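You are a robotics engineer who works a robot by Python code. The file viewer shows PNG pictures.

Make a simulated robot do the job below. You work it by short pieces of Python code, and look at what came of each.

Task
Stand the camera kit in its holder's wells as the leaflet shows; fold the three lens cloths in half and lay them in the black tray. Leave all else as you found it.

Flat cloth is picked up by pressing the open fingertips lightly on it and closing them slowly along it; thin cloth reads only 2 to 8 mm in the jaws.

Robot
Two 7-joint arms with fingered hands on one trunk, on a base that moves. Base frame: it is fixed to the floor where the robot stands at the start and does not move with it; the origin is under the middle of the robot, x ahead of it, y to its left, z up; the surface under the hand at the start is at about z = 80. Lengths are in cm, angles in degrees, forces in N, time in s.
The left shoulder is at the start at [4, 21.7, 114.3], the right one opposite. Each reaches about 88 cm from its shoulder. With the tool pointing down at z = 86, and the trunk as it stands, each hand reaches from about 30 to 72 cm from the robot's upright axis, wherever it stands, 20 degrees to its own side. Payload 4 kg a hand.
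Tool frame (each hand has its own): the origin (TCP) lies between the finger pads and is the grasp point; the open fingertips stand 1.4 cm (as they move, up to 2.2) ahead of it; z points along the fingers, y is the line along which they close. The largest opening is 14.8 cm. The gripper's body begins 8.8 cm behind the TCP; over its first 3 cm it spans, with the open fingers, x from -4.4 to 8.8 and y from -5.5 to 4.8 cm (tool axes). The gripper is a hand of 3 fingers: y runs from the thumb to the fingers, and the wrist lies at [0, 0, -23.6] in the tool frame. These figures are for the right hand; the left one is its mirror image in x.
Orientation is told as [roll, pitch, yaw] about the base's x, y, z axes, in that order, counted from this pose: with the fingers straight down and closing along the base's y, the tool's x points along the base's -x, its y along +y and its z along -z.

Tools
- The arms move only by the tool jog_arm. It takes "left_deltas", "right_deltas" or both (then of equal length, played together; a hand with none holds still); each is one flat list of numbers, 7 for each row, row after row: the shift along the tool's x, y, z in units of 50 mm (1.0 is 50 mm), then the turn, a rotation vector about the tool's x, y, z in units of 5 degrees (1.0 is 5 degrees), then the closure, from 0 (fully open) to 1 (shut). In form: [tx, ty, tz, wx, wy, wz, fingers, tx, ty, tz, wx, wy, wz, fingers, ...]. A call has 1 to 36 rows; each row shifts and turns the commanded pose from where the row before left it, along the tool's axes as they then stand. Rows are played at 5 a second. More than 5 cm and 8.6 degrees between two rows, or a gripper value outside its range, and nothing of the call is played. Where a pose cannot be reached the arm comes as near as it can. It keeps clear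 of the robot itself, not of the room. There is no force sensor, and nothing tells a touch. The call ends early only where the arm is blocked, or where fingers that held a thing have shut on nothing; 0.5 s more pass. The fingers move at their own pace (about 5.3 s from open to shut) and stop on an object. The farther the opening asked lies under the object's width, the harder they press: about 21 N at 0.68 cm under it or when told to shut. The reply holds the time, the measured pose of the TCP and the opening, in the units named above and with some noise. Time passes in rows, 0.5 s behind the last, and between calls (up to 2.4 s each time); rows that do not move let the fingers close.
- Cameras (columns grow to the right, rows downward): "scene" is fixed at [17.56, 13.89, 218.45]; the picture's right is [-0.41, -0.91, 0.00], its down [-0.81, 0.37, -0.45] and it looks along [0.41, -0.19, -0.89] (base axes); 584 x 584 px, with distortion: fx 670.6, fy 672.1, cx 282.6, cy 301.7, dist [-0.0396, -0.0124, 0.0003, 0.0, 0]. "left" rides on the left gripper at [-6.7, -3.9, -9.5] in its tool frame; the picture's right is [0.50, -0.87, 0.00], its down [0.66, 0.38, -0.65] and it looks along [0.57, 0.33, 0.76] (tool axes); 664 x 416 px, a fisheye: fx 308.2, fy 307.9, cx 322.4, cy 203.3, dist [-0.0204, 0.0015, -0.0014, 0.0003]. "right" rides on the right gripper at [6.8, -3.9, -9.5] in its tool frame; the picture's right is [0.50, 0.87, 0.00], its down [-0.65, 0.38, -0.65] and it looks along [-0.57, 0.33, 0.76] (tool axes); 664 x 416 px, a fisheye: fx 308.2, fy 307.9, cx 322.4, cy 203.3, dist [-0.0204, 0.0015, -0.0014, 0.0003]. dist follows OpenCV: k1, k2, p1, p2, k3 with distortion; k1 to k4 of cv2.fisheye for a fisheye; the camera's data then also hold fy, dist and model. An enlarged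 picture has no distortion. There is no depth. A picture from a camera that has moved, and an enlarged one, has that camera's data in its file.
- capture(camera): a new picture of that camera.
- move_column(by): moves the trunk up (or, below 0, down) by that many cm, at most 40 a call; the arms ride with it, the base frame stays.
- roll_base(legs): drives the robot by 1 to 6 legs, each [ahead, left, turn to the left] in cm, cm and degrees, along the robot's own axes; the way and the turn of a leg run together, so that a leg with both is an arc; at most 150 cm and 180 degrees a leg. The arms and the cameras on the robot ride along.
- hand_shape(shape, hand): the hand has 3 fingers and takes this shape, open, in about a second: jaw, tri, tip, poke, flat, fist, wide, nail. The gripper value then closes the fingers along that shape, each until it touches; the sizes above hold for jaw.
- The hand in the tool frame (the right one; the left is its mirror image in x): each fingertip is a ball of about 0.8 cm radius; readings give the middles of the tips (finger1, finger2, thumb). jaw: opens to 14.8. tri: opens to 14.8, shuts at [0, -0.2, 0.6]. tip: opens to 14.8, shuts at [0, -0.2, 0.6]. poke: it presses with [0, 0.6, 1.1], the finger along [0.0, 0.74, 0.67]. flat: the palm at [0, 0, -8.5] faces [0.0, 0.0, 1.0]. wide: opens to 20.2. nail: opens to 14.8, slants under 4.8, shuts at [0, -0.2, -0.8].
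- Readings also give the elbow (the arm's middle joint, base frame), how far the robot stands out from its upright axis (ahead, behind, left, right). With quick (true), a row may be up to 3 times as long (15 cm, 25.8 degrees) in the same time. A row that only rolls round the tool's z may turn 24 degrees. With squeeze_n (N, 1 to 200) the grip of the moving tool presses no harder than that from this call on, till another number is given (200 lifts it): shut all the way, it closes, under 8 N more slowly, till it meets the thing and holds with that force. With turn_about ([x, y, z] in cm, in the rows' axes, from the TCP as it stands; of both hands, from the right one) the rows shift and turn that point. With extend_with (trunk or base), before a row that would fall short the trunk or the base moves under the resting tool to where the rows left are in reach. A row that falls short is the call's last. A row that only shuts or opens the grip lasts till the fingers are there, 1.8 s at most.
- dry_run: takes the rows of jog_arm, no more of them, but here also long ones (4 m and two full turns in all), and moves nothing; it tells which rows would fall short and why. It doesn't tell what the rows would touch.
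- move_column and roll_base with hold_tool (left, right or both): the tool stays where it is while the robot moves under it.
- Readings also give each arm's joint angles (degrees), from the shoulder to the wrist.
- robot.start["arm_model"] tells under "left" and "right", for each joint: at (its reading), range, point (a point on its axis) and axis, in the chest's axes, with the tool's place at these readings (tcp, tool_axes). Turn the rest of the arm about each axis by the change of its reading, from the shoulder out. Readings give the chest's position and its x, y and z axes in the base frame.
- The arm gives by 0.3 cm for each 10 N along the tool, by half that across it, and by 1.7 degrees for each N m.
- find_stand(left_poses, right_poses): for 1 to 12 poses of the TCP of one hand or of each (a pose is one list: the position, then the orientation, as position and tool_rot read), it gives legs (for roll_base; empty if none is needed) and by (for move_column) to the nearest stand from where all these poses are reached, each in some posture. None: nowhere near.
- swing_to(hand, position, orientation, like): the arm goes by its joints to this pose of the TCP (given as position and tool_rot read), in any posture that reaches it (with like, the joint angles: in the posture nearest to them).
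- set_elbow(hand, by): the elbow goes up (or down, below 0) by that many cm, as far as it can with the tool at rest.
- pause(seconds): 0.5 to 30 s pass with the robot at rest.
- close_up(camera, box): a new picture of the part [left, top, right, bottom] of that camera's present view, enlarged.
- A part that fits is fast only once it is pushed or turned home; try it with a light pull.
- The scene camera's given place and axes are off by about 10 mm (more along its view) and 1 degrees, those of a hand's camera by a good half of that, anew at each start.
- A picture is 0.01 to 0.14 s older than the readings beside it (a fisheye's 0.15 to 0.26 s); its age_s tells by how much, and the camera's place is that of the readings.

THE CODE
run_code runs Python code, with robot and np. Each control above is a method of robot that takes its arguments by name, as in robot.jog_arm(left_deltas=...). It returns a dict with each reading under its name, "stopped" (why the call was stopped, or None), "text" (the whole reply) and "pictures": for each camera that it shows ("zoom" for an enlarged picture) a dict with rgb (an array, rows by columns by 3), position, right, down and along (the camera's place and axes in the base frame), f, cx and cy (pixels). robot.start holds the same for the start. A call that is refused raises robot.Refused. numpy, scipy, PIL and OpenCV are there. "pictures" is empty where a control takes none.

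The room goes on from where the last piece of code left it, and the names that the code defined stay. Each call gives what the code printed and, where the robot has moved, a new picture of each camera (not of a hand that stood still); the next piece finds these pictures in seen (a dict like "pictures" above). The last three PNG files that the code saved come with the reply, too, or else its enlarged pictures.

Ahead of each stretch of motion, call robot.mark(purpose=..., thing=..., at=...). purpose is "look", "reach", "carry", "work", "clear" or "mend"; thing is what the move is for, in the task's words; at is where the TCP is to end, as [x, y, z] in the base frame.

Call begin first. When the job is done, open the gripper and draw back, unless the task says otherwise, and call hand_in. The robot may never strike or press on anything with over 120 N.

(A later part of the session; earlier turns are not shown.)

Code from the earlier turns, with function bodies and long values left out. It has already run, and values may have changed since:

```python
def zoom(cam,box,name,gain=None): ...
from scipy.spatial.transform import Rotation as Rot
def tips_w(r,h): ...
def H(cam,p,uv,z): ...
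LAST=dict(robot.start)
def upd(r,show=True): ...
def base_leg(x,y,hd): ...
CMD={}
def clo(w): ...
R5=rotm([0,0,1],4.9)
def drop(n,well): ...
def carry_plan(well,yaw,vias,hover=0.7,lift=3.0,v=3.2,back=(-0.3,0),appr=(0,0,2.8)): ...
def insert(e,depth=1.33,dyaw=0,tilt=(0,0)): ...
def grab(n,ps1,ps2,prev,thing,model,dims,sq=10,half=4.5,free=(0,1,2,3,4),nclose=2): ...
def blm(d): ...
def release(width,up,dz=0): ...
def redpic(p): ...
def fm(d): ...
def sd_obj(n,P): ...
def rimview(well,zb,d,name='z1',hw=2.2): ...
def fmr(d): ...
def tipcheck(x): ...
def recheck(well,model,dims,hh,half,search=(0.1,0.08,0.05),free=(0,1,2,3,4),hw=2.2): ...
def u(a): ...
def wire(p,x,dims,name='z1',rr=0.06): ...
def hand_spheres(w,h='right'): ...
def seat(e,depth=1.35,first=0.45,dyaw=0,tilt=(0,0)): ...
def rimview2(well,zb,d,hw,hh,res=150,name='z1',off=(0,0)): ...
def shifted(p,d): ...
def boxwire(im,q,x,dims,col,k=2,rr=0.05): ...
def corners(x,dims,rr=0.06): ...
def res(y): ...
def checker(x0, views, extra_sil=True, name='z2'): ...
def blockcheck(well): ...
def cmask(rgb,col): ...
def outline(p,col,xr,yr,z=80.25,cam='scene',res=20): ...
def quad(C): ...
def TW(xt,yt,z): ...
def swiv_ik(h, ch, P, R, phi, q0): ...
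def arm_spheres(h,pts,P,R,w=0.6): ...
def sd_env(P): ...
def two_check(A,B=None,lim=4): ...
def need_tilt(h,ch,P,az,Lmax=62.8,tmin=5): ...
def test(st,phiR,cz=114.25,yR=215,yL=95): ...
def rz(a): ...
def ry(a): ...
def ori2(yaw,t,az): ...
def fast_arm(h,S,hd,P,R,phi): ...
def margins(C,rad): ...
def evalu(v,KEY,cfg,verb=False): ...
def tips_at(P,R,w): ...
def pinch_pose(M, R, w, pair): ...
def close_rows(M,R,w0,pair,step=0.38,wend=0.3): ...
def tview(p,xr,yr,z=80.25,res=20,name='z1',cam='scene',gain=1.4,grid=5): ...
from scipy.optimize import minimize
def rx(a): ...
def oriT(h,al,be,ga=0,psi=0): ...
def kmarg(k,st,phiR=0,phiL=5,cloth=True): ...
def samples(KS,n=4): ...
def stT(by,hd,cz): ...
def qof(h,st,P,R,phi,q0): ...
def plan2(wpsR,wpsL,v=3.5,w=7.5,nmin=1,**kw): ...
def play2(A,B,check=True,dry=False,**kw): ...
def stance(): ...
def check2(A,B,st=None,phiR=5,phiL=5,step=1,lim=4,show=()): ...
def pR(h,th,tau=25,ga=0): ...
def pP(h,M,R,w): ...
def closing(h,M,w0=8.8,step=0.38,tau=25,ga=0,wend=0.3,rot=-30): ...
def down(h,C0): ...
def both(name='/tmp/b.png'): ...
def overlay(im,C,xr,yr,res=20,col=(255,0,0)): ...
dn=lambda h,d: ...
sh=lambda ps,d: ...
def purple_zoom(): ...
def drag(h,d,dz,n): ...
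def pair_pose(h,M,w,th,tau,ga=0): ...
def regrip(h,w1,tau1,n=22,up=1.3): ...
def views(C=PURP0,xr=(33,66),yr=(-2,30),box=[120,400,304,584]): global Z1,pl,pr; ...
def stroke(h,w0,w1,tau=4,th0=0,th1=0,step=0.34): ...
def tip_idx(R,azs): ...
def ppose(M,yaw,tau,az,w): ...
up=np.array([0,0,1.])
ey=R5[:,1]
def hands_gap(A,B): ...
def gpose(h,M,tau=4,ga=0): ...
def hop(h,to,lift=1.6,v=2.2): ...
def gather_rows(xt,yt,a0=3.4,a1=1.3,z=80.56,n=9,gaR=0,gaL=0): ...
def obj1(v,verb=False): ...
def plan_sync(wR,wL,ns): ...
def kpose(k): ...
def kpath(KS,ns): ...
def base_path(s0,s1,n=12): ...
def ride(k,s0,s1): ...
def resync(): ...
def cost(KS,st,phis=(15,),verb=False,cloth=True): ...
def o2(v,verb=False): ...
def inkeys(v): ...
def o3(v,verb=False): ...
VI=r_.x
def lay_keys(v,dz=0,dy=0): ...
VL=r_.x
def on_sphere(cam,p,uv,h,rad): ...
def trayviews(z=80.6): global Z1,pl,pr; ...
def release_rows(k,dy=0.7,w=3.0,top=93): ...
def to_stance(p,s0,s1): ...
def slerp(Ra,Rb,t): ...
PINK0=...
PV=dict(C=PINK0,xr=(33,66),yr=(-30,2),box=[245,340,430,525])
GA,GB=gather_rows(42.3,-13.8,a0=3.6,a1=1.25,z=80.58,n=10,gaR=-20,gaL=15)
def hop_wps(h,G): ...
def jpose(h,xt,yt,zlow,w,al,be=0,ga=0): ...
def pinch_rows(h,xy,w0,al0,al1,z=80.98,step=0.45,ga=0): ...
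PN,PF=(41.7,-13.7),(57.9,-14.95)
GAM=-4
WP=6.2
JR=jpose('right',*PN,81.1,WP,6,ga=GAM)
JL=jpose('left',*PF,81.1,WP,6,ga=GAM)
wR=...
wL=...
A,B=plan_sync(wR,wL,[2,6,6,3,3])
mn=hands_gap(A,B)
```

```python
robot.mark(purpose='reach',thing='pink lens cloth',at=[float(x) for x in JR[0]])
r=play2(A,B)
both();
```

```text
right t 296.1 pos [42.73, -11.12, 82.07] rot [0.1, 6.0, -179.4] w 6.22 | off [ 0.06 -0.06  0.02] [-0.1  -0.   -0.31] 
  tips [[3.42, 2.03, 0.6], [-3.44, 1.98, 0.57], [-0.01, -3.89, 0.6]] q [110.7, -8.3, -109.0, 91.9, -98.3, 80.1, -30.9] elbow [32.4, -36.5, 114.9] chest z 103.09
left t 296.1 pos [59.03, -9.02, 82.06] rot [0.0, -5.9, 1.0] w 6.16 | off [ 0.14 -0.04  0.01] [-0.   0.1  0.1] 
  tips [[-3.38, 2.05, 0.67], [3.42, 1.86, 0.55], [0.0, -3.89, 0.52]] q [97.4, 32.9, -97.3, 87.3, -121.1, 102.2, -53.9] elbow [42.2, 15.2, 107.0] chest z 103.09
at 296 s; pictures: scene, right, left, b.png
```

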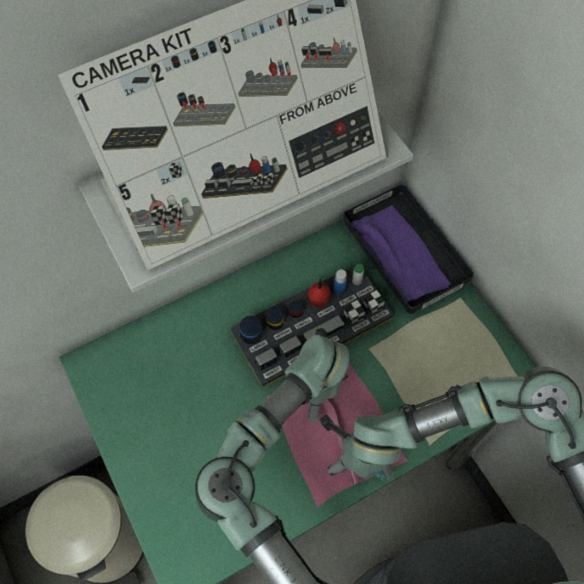

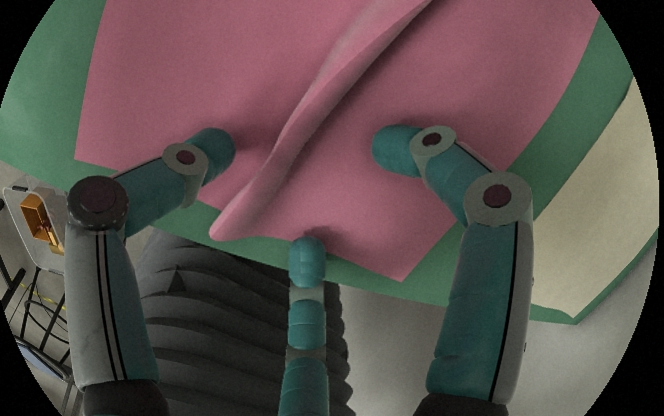

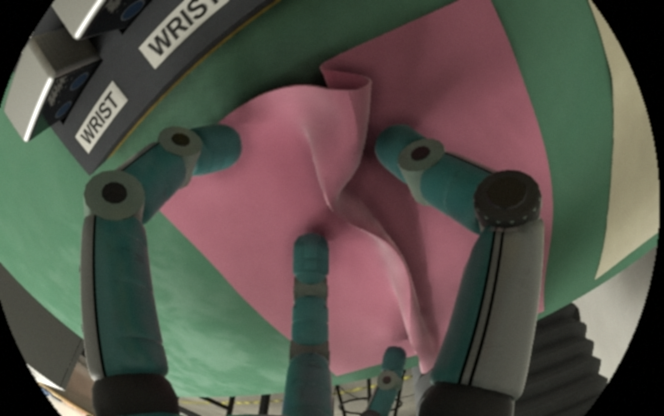

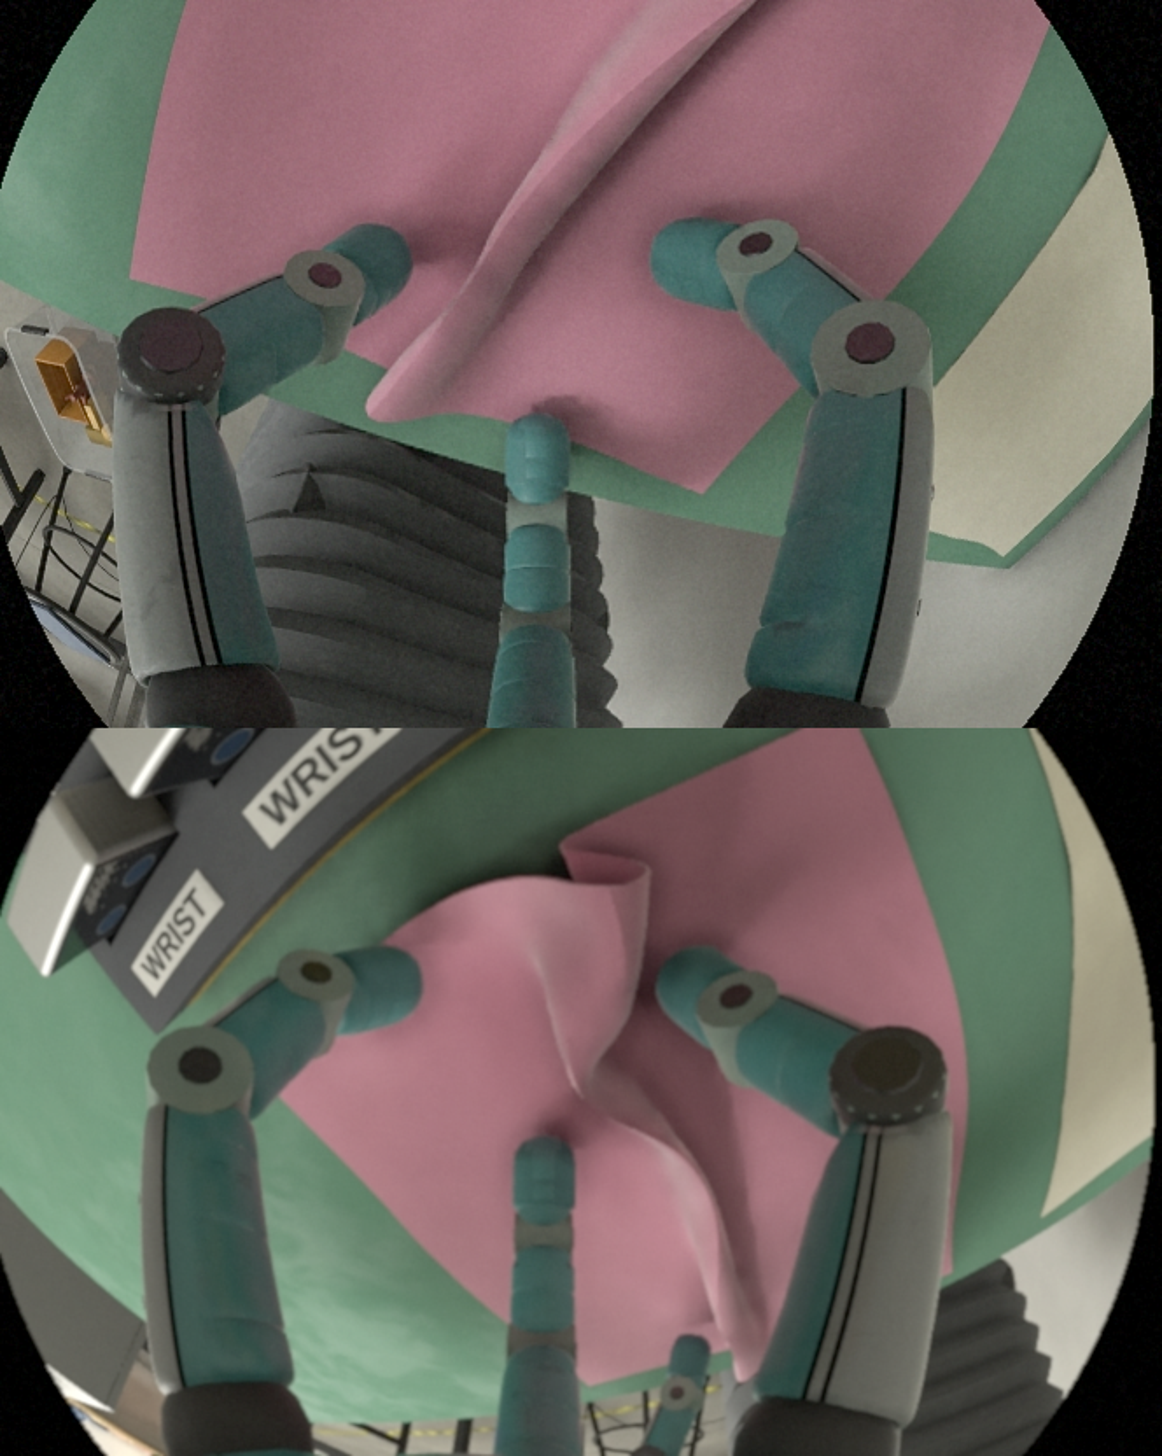

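```python
A=pinch_rows('right',PN,WP,6,12,ga=GAM); B=pinch_rows('left',PF,WP,6,8,ga=GAM); print(hands_gap(A,B),len(A))
robot.mark(purpose='work',thing='pink lens cloth',at=[float(x) for x in A[-1][0]])
r=play2(A,B)
if min(LAST['right_width'],LAST['left_width'])>0.25 and not r['stopped']:
    HOLD={h:(CMD[h][0]+0.4*CMD[h][1][:,2])@R5 for h in('right','left')}; d=HOLD['left']-HOLD['right']; c=(HOLD['left']+HOLD['right'])/2
    SPAN=float(np.linalg.norm(d)); g=float(np.degrees(np.arctan2(d[1],d[0]))); print(SPAN,g,c)
    K0=[*c,g,12,0,8,0]; K1=[c[0],c[1],84.5,g,13,0,10,0]; K2=[c[0]+0.2,c[1]-0.3,94.5,-2,19,3,17,6]; K3=[50.3,-15,100,-1,21,5,19,9]
    A,B=kpath([K0,K1,K2,K3],[4,6,5]); check2(A,B,phiR=25,step=2)
    robot.mark(purpose='work',thing='pink lens cloth',at=[float(x) for x in A[-1][0]])
    r=play2(A,B); KC=np.array(K3,float)
both();
```

```text
(2.3, 'cam', 'palm') 14
right t 299.9 pos [42.66, -10.34, 81.8] rot [0.0, 12.1, -179.1] w 0.94 | off [ 0.06 -0.01  0.03] [ 0.  -0.1  0. ] 
  tips [[0.45, 0.4, 0.33], [-0.6, 0.5, 0.27], [0.05, -1.06, 0.36]] q [111.9, -9.2, -109.7, 96.8, -104.6, 76.9, -21.8] elbow [32.2, -35.9, 115.5] chest z 103.09
left t 299.9 pos [59.04, -9.82, 81.73] rot [-0.1, -7.8, 1.1] w 1.49 | off [ 0.16 -0.11  0.01] [-0.1   0.2   0.19] 
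  tips [[-0.65, 0.33, 0.21], [0.49, 0.24, 0.18], [-0.06, -1.07, 0.27]] q [97.0, 32.4, -97.2, 88.8, -122.8, 101.0, -51.1] elbow [42.3, 14.8, 106.7] chest z 103.09
16.265513433516904 -2.7384733088240187 [ 49.77 -14.32  81.35]
14 qR [ 123.   -6.  -90.   92. -112.  105.  -43.] eR [ 28.9 -37.2 122.9] qL [ 116.   36.  -95.   92. -117.  103.  -48.] eL [ 39.3  17.4 116.7]
rows 15 {'L:holder': (3.9, 'f30.1', 0), 'arms': (2.3, 'cam', 'neck', 12)} [(15, 2, array([ 109.,   -8., -104.,   96., -109.,   85.,  -26.])), (39, 0, array([  96.,   33.,  -96.,   90., -125.,  103.,  -50.]))]
right t 303.7 pos [43.28, -11.13, 100.41] rot [5.3, 20.8, -174.3] w 0.94 | off [0.14 0.05 0.04] [ 0.04  0.12 -0.1 ] 
  tips [[0.45, 0.4, 0.33], [-0.6, 0.5, 0.27], [0.05, -1.06, 0.36]] q [132.7, -6.5, -101.0, 91.9, -95.5, 89.7, -39.5] elbow [25.4, -36.0, 127.21] chest z 103.15
left t 303.7 pos [59.57, -10.15, 100.38] rot [-9.5, -18.7, 6.7] w 1.44 | off [ 0.19 -0.1   0.01] [ 0.    0.06 -0.28] 
  tips [[-0.65, 0.33, 0.21], [0.41, 0.34, 0.1], [-0.06, -1.07, 0.27]] q [113.1, 35.4, -89.9, 91.2, -121.2, 107.9, -50.4] elbow [39.5, 17.2, 115.6] chest z 103.15
at 304 s; pictures: scene, right, left, b.png
```

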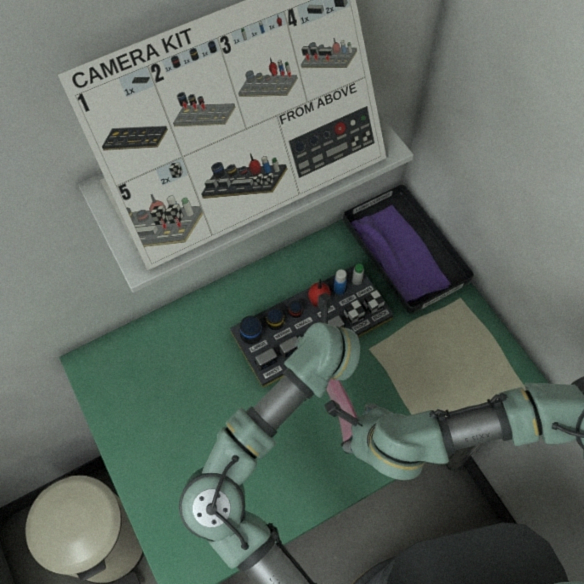

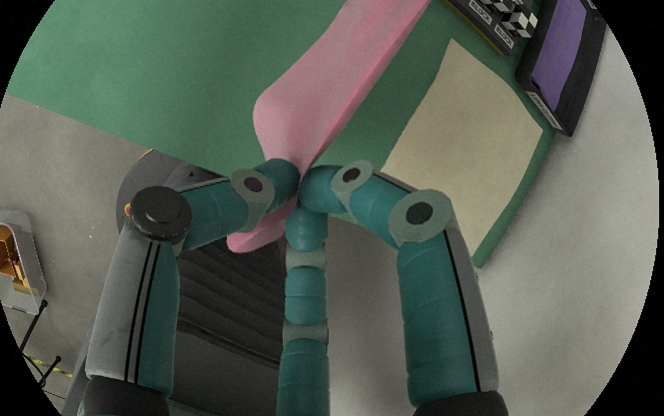

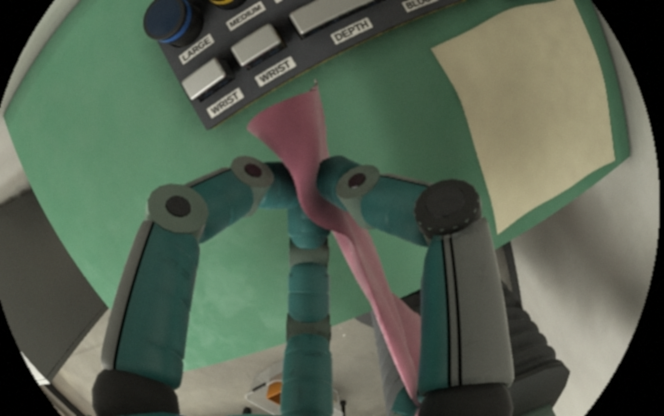

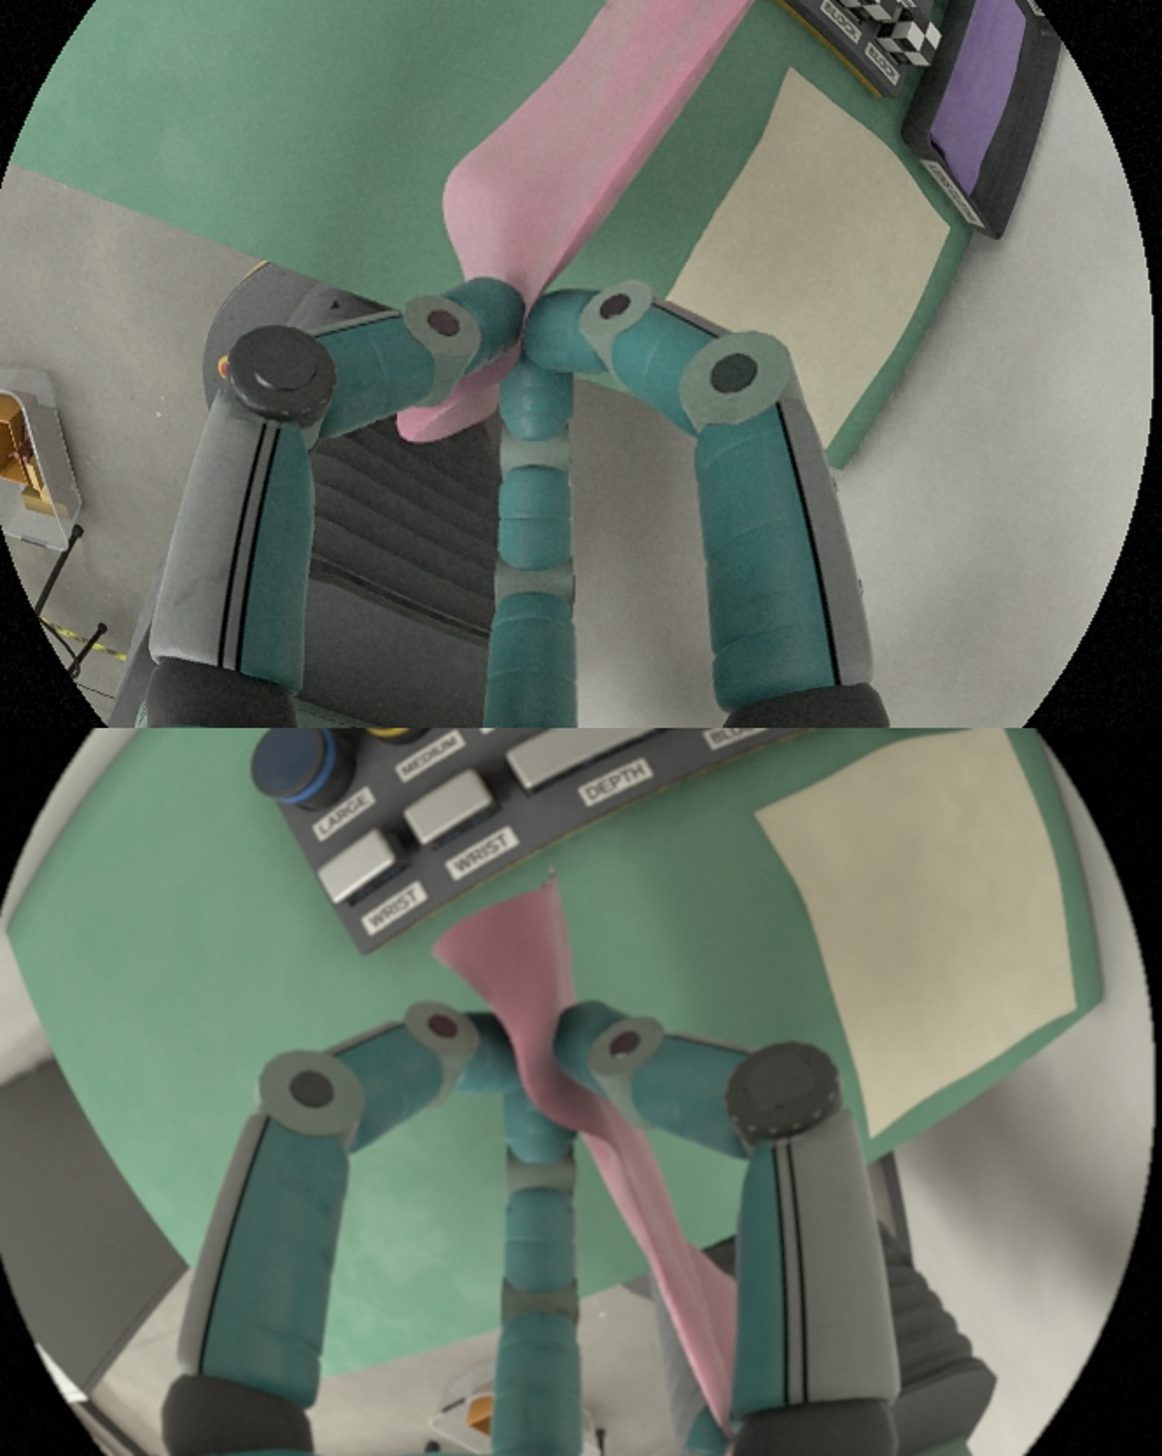

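```python
S0=stance(); ST=(10.0,-16.5,-31.7,S0[3]); FLAP=11.3
for s in base_path(S0,ST,6):
    kk=ride(KC,S0,s); m,_,_=kmarg(kk,s,phiR=30); print(np.round(s,1),np.round(kk[:4],1),{a:round(float(b),1) for a,b in m.items() if b<4})
robot.mark(purpose='carry',thing='pink lens cloth',at=[float(x) for x in TW(70,-48,84.2)])
leg=base_leg(*ST[:3]); print(leg)
r=upd(robot.roll_base(legs=[leg]),False); print(r['stopped'],LAST['time'],LAST['robot x, y, heading'],LAST['chest position'],LAST['right_elbow'],LAST['left_elbow'],LAST['right_width'],LAST['left_width'])
def kfit():
    Pp={h:(CMD[h][0]+0.4*CMD[h][1][:,2])@R5 for h in('right','left')}; d=Pp['left']-Pp['right']; c=(Pp['left']+Pp['right'])/2; g=np.degrees(np.arctan2(d[1],d[0])); k=[*c,g]
    for h in('right','left'):
        z=rz(-g)@R5.T@CMD[h][1][:,2]; k+=[np.degrees(np.arcsin(z[0])),np.degrees(np.arctan2(-z[1],-z[2]))]
    return np.array(k),np.linalg.norm(d)
resync(); KC,sp=kfit(); print(KC,sp,SPAN,[np.round(np.degrees(Rot.from_matrix(kpose(KC)[0][h][1].T@CMD[h][1]).magnitude()),1) for h in('right','left')])
SN=stance(); XC=78.3
LAYYZ=[(-56.3,92.0),(-55.4,91.0),(-54.0,89.6),(-52.6,88.2),(-50.8,86.5),(-49.2,85.1),(-47.8,83.9)]
r_=minimize(o2,VL,method='BFGS',options=dict(maxiter=40,eps=1e-2)); VL=r_.x; o2(VL,True); KL=lay_keys(VL)
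r_=minimize(o3,VI,method='BFGS',options=dict(maxiter=40,eps=1e-2)); VI=r_.x; o3(VI,True)
```

```text
[ -1.3 -15.  -12.8 103.2] [ 50.3 -15.  100.   -1. ] {'arms': 2.3}
[  0.6 -15.  -16.  103.2] [ 52.1 -18.1 100.   -4.1] {'arms': 2.3}
[  2.5 -15.1 -19.1 103.2] [ 53.8 -21.2 100.   -7.3] {'arms': 2.3}
[  4.4 -15.3 -22.2 103.2] [ 55.2 -24.4 100.  -10.4] {'arms': 2.3}
[  6.3 -15.6 -25.4 103.2] [ 56.5 -27.7 100.  -13.6] {'arms': 2.3}
[  8.2 -16.  -28.6 103.2] [ 57.6 -31.1 100.  -16.7] {'arms': 2.3}
[ 10.  -16.5 -31.7 103.2] [ 58.5 -34.5 100.  -19.9] {'arms': 2.3}
[11.061517764448112, 2.9407550580072264, -18.9]
None 306.0 [10.2, -16.47, -31.6] [10.29, -16.49, 103.15] [28.4, -45.0, 127.2] [59.1, 0.6, 115.6] 0.94 1.44
[ 58.54 -34.77 100.04 -20.72  21.03   4.75  19.1    8.87] 16.32935846303357 16.265513433516904 [np.float64(0.6), np.float64(0.4)]
[ 78.3 -55.9  92.    2.8  24.4  36.   18.5  65.3] 61.1 62.1 {'Rrw': 1.9, 'Lbw': 2.9, 'arms': 2.7, 'Rj2': 2.9}
[ 78.3 -53.7  89.6   2.   23.8  24.6  18.7  55.8] 61.8 62.1 {'Rrw': 2.8, 'Lbw': 2.7, 'arms': 2.7, 'Rj2': 2.7}
[ 78.3 -50.7  86.5   1.   23.1   8.7  19.1  42.5] 62.5 62.6 {'Rrw': 2.8, 'Lbw': 2.6, 'arms': 2.7, 'Rj2': 2.6}
[ 78.3 -47.8  83.9   0.   22.4  -6.1  19.5  30.1] 63.2 63.3 {'Rrw': 2.6, 'Rrim': 2.5, 'Rfloor': 2.3, 'Lbw': 2.6, 'Lrim': 3.3, 'Lfloor': 1.9, 'arms': 2.7, 'Rreach': 3.2, 'Lreach': 3.1, 'Rj2': 2.6}
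[ 61.5 -36.6  99.4 -17.7  26.   12.3  20.   21.3] 50.3 50.0 {'Lshelf': 2.5, 'arms': 2.4, 'cloth': 3.3}
[ 64.3 -38.4  98.9 -14.7  30.1  18.9  20.7  32.3] 50.8 50.7 {'Lshelf': 2.2, 'arms': 2.8, 'Rj2': 3.1}
[ 67.  -40.2  98.4 -11.9  32.9  23.9  21.1  41.2] 51.5 51.6 {'Lshelf': 3.2, 'arms': 3.1, 'Rj2': 3.1, 'cloth': 2.7}
[ 69.4 -42.   97.9  -9.3  33.9  26.9  21.3  47.5] 52.5 52.9 {'Rrw': 2.9, 'arms': 3.2, 'cloth': 3.1}
[ 72.1 -43.9  97.6  -6.6  33.6  28.3  21.2  51.7] 54.3 54.7 {'Rrw': 2.7}
[ 74.8 -45.7  97.3  -3.9  32.9  29.3  21.1  55. ] 56.5 56.8 {'Rrw': 3.0, 'Rj2': 3.1}
[ 77.  -47.5  97.   -1.6  31.9  30.1  20.8  57.7] 58.5 58.6 {'Rj2': 2.6}
[ 78.  -49.2  96.6   0.   30.8  31.   20.5  59.8] 59.4 59.5 {'Lbw': 3.2, 'Rj2': 2.6}
[ 78.1 -50.9  95.9   1.   29.6  32.2  20.2  61.6] 59.7 60.0 {'Rrw': 2.8, 'Lbw': 3.1, 'arms': 3.2, 'Rj2': 3.0, 'clothrim': 3.3}
[ 78.2 -52.6  94.8   1.9  28.1  33.4  19.7  63.3] 60.1 60.5 {'Rrw': 2.4, 'Lbw': 3.1, 'arms': 3.1, 'Rj2': 3.2}
at 306 s; pictures: scene, right, left
```

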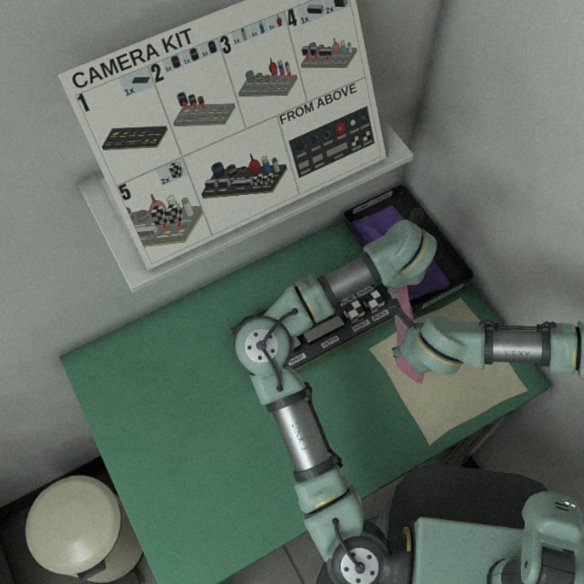

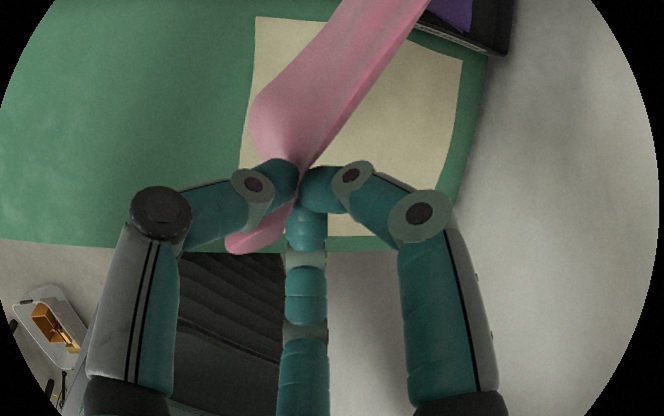

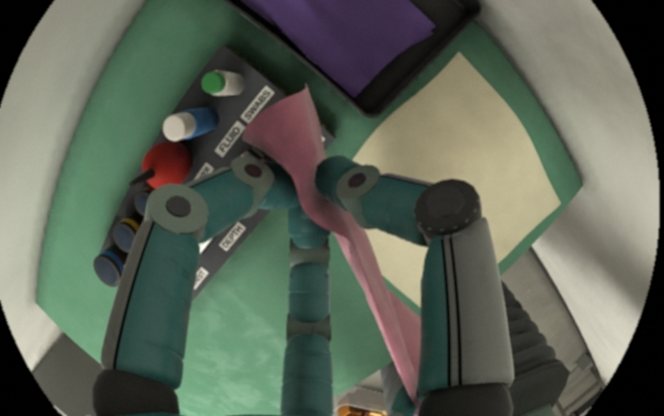

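```python
VL=np.array([24.6,32,18.5,62, 23,0,19.5,29.]); o2(VL,True); KL=lay_keys(VL)
VI=np.array([69.7,-42.4,97.8,-9.6,33.5,26,22,44,-49,30.2,27,20.6,55.5]); o3(VI,True)
def in_rows():
    KS=inkeys(VI); K01=samples(KS,4)[1]*0.35+0.65*np.array(KS[0]); Kend=samples(KS,4)[-2]*0.3+0.7*KL[0]
    return kpath([KS[0],K01,KS[1],KS[2],Kend,KS[3]],[1,6,5,5,2])
A,B=in_rows(); check2(A,B,phiR=30,phiL=0,step=2)
robot.mark(purpose='carry',thing='pink lens cloth',at=[float(x) for x in A[-1][0]])
r=play2(A,B); KC=KL[0]
pr,pl=both();
```

```text
[ 78.3 -55.9  92.    2.8  24.6  32.   18.5  62. ] 61.4 62.4 {'Rrw': 1.8, 'Lbw': 2.9, 'arms': 2.8, 'Rj2': 3.3}
[ 78.3 -53.7  89.6   2.   24.2  23.3  18.8  53.1] 61.7 62.5 {'Rrw': 2.5, 'Lbw': 2.7, 'arms': 2.6, 'Rj2': 2.9}
[ 78.3 -50.7  86.5   1.   23.6  11.3  19.1  40.6] 62.2 62.9 {'Rrw': 2.6, 'Lbw': 2.6, 'arms': 2.3, 'Rj2': 2.7}
[ 78.3 -47.8  83.9   0.   23.    0.   19.5  29. ] 62.5 63.5 {'Rrw': 2.6, 'Rrim': 2.8, 'Rfloor': 2.4, 'Lbw': 2.6, 'Lfloor': 1.9, 'arms': 2.1, 'Lreach': 2.6, 'Rj2': 2.7}
[ 61.6 -36.8  99.4 -17.8  25.8  12.4  20.3  20.2] 50.4 50.2 {'Lshelf': 2.5, 'arms': 2.4}
[ 64.5 -38.7  98.8 -15.   29.8  19.1  21.2  30.1] 51.1 51.1 {'Lshelf': 2.1, 'arms': 2.7, 'Rj2': 3.0}
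[ 67.2 -40.6  98.2 -12.2  32.5  23.9  21.8  38.3] 51.9 52.2 {'Lshelf': 2.9, 'arms': 2.9, 'Rj2': 3.0, 'cloth': 2.5}
[ 69.7 -42.4  97.8  -9.6  33.5  26.   22.   44. ] 52.9 53.6 {'Rrw': 2.8, 'arms': 2.9}
[ 72.3 -44.1  97.5  -6.9  33.2  26.3  21.9  47.8] 54.7 55.4 {'Rrw': 2.5, 'arms': 3.0}
[ 75.  -45.7  97.2  -4.1  32.4  26.5  21.5  50.9] 56.8 57.4 {'Rrw': 2.8, 'arms': 3.1}
[ 77.1 -47.4  97.   -1.6  31.3  26.7  21.1  53.3] 58.8 59.0 {'Rrw': 3.3, 'arms': 3.1, 'Rj2': 2.8}
[ 78.  -49.   96.6   0.   30.2  27.   20.6  55.5] 59.8 60.0 {'Rrw': 3.3, 'Lbw': 3.2, 'arms': 3.1, 'Rj2': 2.7}
[ 78.1 -50.7  95.9   1.   29.1  27.7  20.2  57.5] 60.2 60.4 {'Rrw': 2.7, 'Lbw': 3.1, 'arms': 3.1, 'Rj2': 3.1, 'clothrim': 3.3}
[ 78.2 -52.4  94.8   1.9  27.7  28.8  19.6  59.3] 60.5 60.9 {'Rrw': 2.3, 'Lbw': 3.0, 'arms': 3.1}
18 qR [ 107.  -10. -113.   48. -120.   80.  -96.] eR [ 36.4 -47.4 112.4] qL [ 89.  22. -90.  41. -77.  33. -42.] eL [ 60.6  -9.6 102.9]
rows 19 {'arms': (2.3, 'cam', 'neck', 0), 'L:shelf': (3.1, 'wrist', 2), 'R:rightwall': (1.3, 'f150.1', 18), 'L:backwall': (2.9, 'cam', 16), 'L:rightwall': (2.9, 'f270.0', 18)} [(12, 10, array([ 113.,  -11., -108.,   59., -121.,   83.,  -83.])), (39, 18, array([ 89.,  22., -90.,  41., -77.,  33., -42.]))]
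right t 311.1 pos [74.57, -49.97, 92.28] rot [34.6, 20.7, -158.7] w 0.93 | off [ 0.03 -0.04 -0.03] [-0.08 -0.06 -0.07] 
  tips [[0.45, 0.4, 0.33], [-0.68, 0.37, 0.28], [0.05, -1.06, 0.36]] q [111.2, -12.3, -124.3, 47.6, -106.5, 72.2, -93.8] elbow [35.6, -45.8, 114.3] chest z 103.15
left t 311.1 pos [90.71, -47.58, 92.18] rot [-63.2, -8.7, 24.1] w 1.42 | off [0.03 0.02 0.  ] [ 0.09 -0.1  -0.05] 
  tips [[-0.65, 0.33, 0.21], [0.55, 0.23, 0.26], [-0.06, -1.07, 0.27]] q [80.8, 19.4, -58.1, 40.7, -110.7, 46.3, -43.3] elbow [59.6, -10.29, 99.1] chest z 103.15
at 311 s; pictures: scene, right, left, b.png
```

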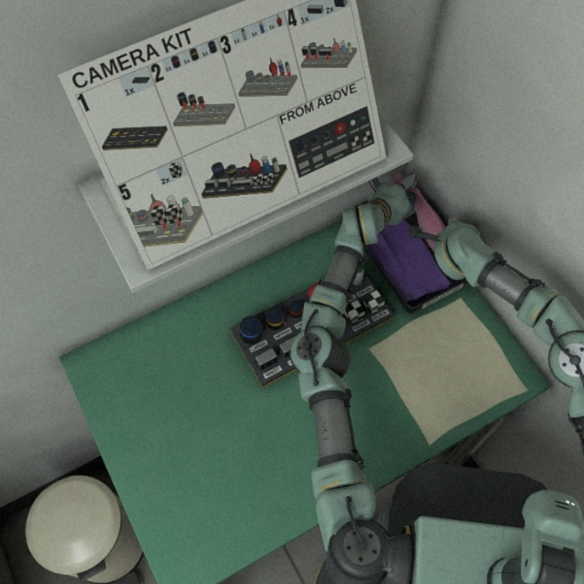

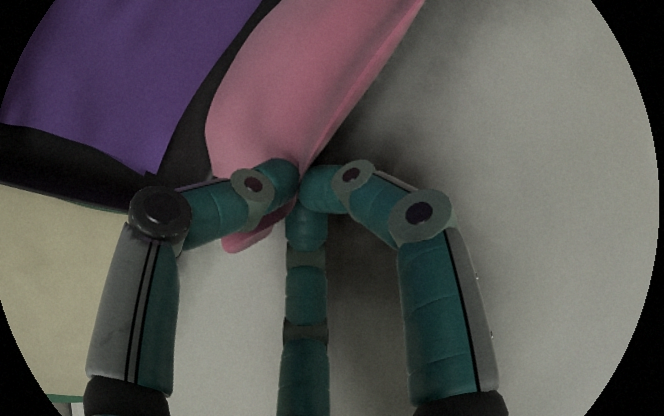

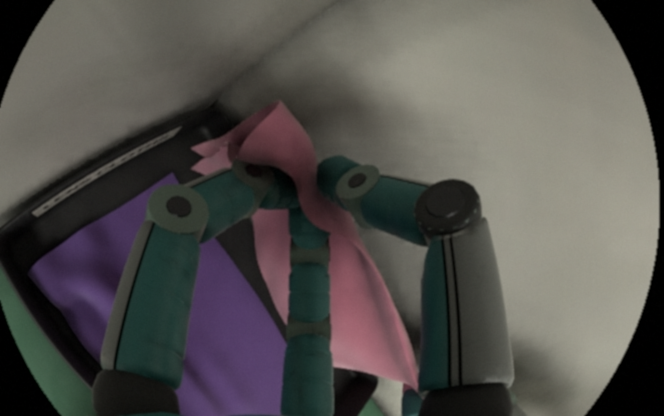

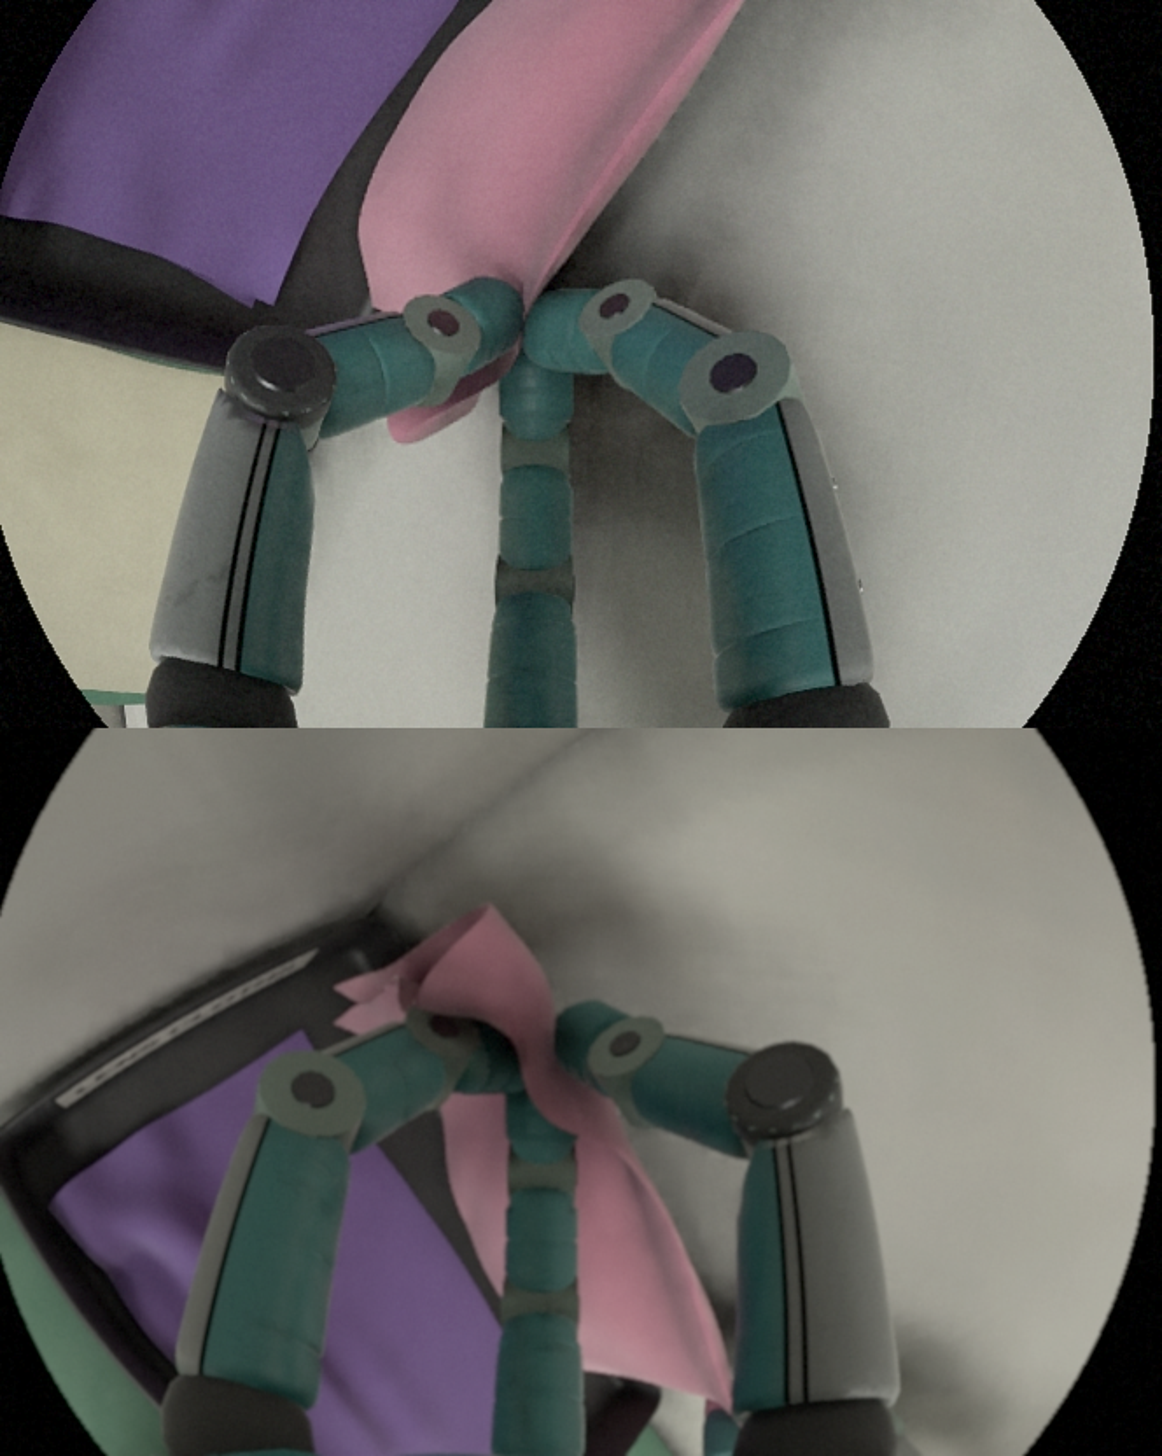

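```python
def hem_pts(cam,p,col,rowsel):
    m=cmask((255*(p['rgb']/255.)**0.75).astype(np.uint8),col); out=[]
    for v,u0,u1 in rowsel:
        i=np.where(m[v,u0:u1])[0]
        if len(i): out.append((u0+i[0],v))
    return out
hr=hem_pts('right',pr,'pink',[(v,190,340) for v in range(2,170,12)]); hl=hem_pts('left',pl,'pink',[(v,235,290) for v in range(215,325,12)])
for z in (80.6,81.5,82.5):
    a=np.array([H('right',pr,uv,z)@R5 for uv in hr]); b=np.array([H('left',pl,uv,z)@R5 for uv in hl])
    print(z,'R',a[::2,:2].round(1).tolist()); print('    L',b[::2,:2].round(1).tolist())
for uv in [(191,148),(190,169)]: print('far',on_sphere('left',pl,uv,'left',11.4),(H('left',pl,uv,80.6)@R5).round(1))
zs=zoom('scene',[390,160,480,270],'/tmp/z1',gain=1.8)
```

```text
80.6 R [[80.7, -57.7], [78.1, -57.2], [75.7, -56.7], [73.7, -56.5], [71.8, -56.4], [70.0, -56.5], [68.5, -57.7]]
    L [[84.4, -59.3], [82.8, -58.2], [81.2, -57.4], [78.8, -57.2], [76.5, -56.8]]
81.5 R [[80.3, -57.2], [77.8, -56.7], [75.6, -56.2], [73.6, -56.1], [71.8, -56.0], [70.1, -56.1], [68.7, -57.2]]
    L [[84.6, -58.8], [83.1, -57.8], [81.5, -56.9], [79.3, -56.8], [77.1, -56.4]]
82.5 R [[79.9, -56.7], [77.5, -56.2], [75.4, -55.7], [73.6, -55.6], [71.8, -55.5], [70.2, -55.6], [68.9, -56.7]]
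    L [[84.8, -58.2], [83.4, -57.2], [81.9, -56.4], [79.8, -56.3], [77.7, -55.9]]
far [ 91.1 -56.8  81.7] [ 91.3 -57.3  80.6]
far [ 89.9 -56.2  81.2] [ 89.9 -56.4  80.6]
at 314 s; pictures: z1.png
```

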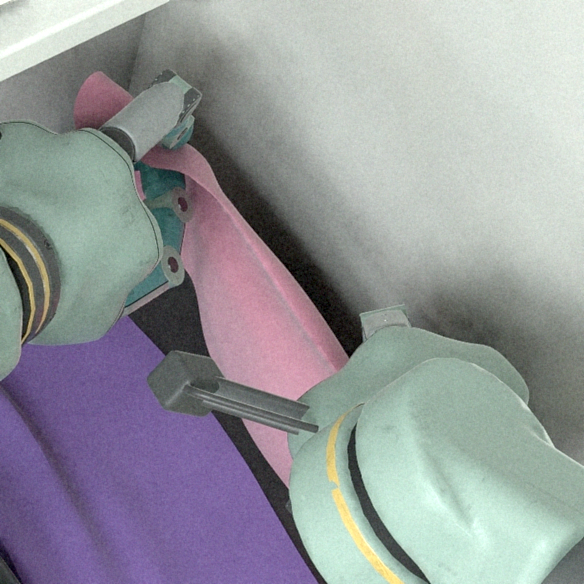

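```python
LAYYZ=[(-56.3,92.0),(-55.9,91.4),(-54.6,90.8),(-53.2,89.6),(-51.7,88.3),(-49.8,86.5),(-48.2,85.1),(-46.8,83.9)]
VL[4:]=[23.5,-2,19.5,27.5]
KL=lay_keys(VL); o2(VL,True)
A,B=kpath(KL,[1,2,2,2,2,2,3]); check2(A,B,phiR=20,phiL=-20,step=1,lim=3)
robot.mark(purpose='carry',thing='pink lens cloth',at=[float(x) for x in A[-1][0]])
r=play2(A,B); KC=KL[-1]
trayviews(80.9); both();
```

```text
[ 78.3 -55.9  92.    2.8  24.6  32.   18.5  62. ] 61.4 62.4 {'Rrw': 1.8, 'Lbw': 2.9, 'arms': 2.8, 'Rj2': 3.3}
[ 78.3 -54.3  90.8   2.3  24.4  25.9  18.7  55.8] 61.6 62.4 {'Rrw': 2.4, 'Lbw': 2.8, 'arms': 2.7, 'Rj2': 3.0}
[ 78.3 -51.5  88.3   1.4  24.1  15.5  19.   45.3] 62.0 62.5 {'Rrw': 2.6, 'Lbw': 2.7, 'arms': 2.5, 'Rj2': 2.8}
[ 78.3 -48.1  85.1   0.4  23.7   3.   19.4  32.6] 62.2 63.0 {'Rrw': 2.4, 'Lbw': 2.6, 'arms': 2.3, 'Rj2': 2.9}
13 qR [  98.  -10. -107.   42.  -94.   72.  -95.] eR [ 37.2 -48.  107.6] qL [  85.   18.  -69.   35. -129.   75.  -56.] eL [ 59.9 -11.6 101.4]
rows 14 {'R:rightwall': (1.7, 'f150.1', 0), 'L:backwall': (2.6, 'cam', 7), 'arms': (2.2, 'cam', 'neck', 13), 'R:trayrim': (1.5, 'f270.1', 13), 'L:trayrim': (1.2, 'f150.2', 13)} [(13, 11, array([  99.,  -10., -107.,   42.,  -98.,   73.,  -95.])), (33, 13, array([  85.,   18.,  -69.,   35., -129.,   75.,  -56.]))]
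right t 316.9 pos [73.79, -40.72, 84.27] rot [-1.9, 23.5, -176.0] w 0.93 | off [ 0.04 -0.06  0.  ] [-0.26 -0.03 -0.14] 
  tips [[0.45, 0.4, 0.33], [-0.68, 0.37, 0.28], [0.05, -1.06, 0.36]] q [99.8, -10.1, -109.2, 41.9, -91.6, 70.6, -95.1] elbow [36.6, -47.6, 108.3] chest z 103.15
left t 316.9 pos [90.02, -39.11, 84.25] rot [-28.9, -17.1, 14.3] w 1.42 | off [ 0.05 -0.03  0.02] [-0.02  0.12  0.12] 
  tips [[-0.53, 0.38, 0.17], [0.42, 0.15, 0.13], [-0.06, -1.07, 0.27]] q [88.2, 18.7, -78.5, 34.2, -119.5, 72.0, -53.6] elbow [59.6, -11.2, 102.7] chest z 103.15
at 317 s; pictures: scene, right, left, z1.png, b.png
```

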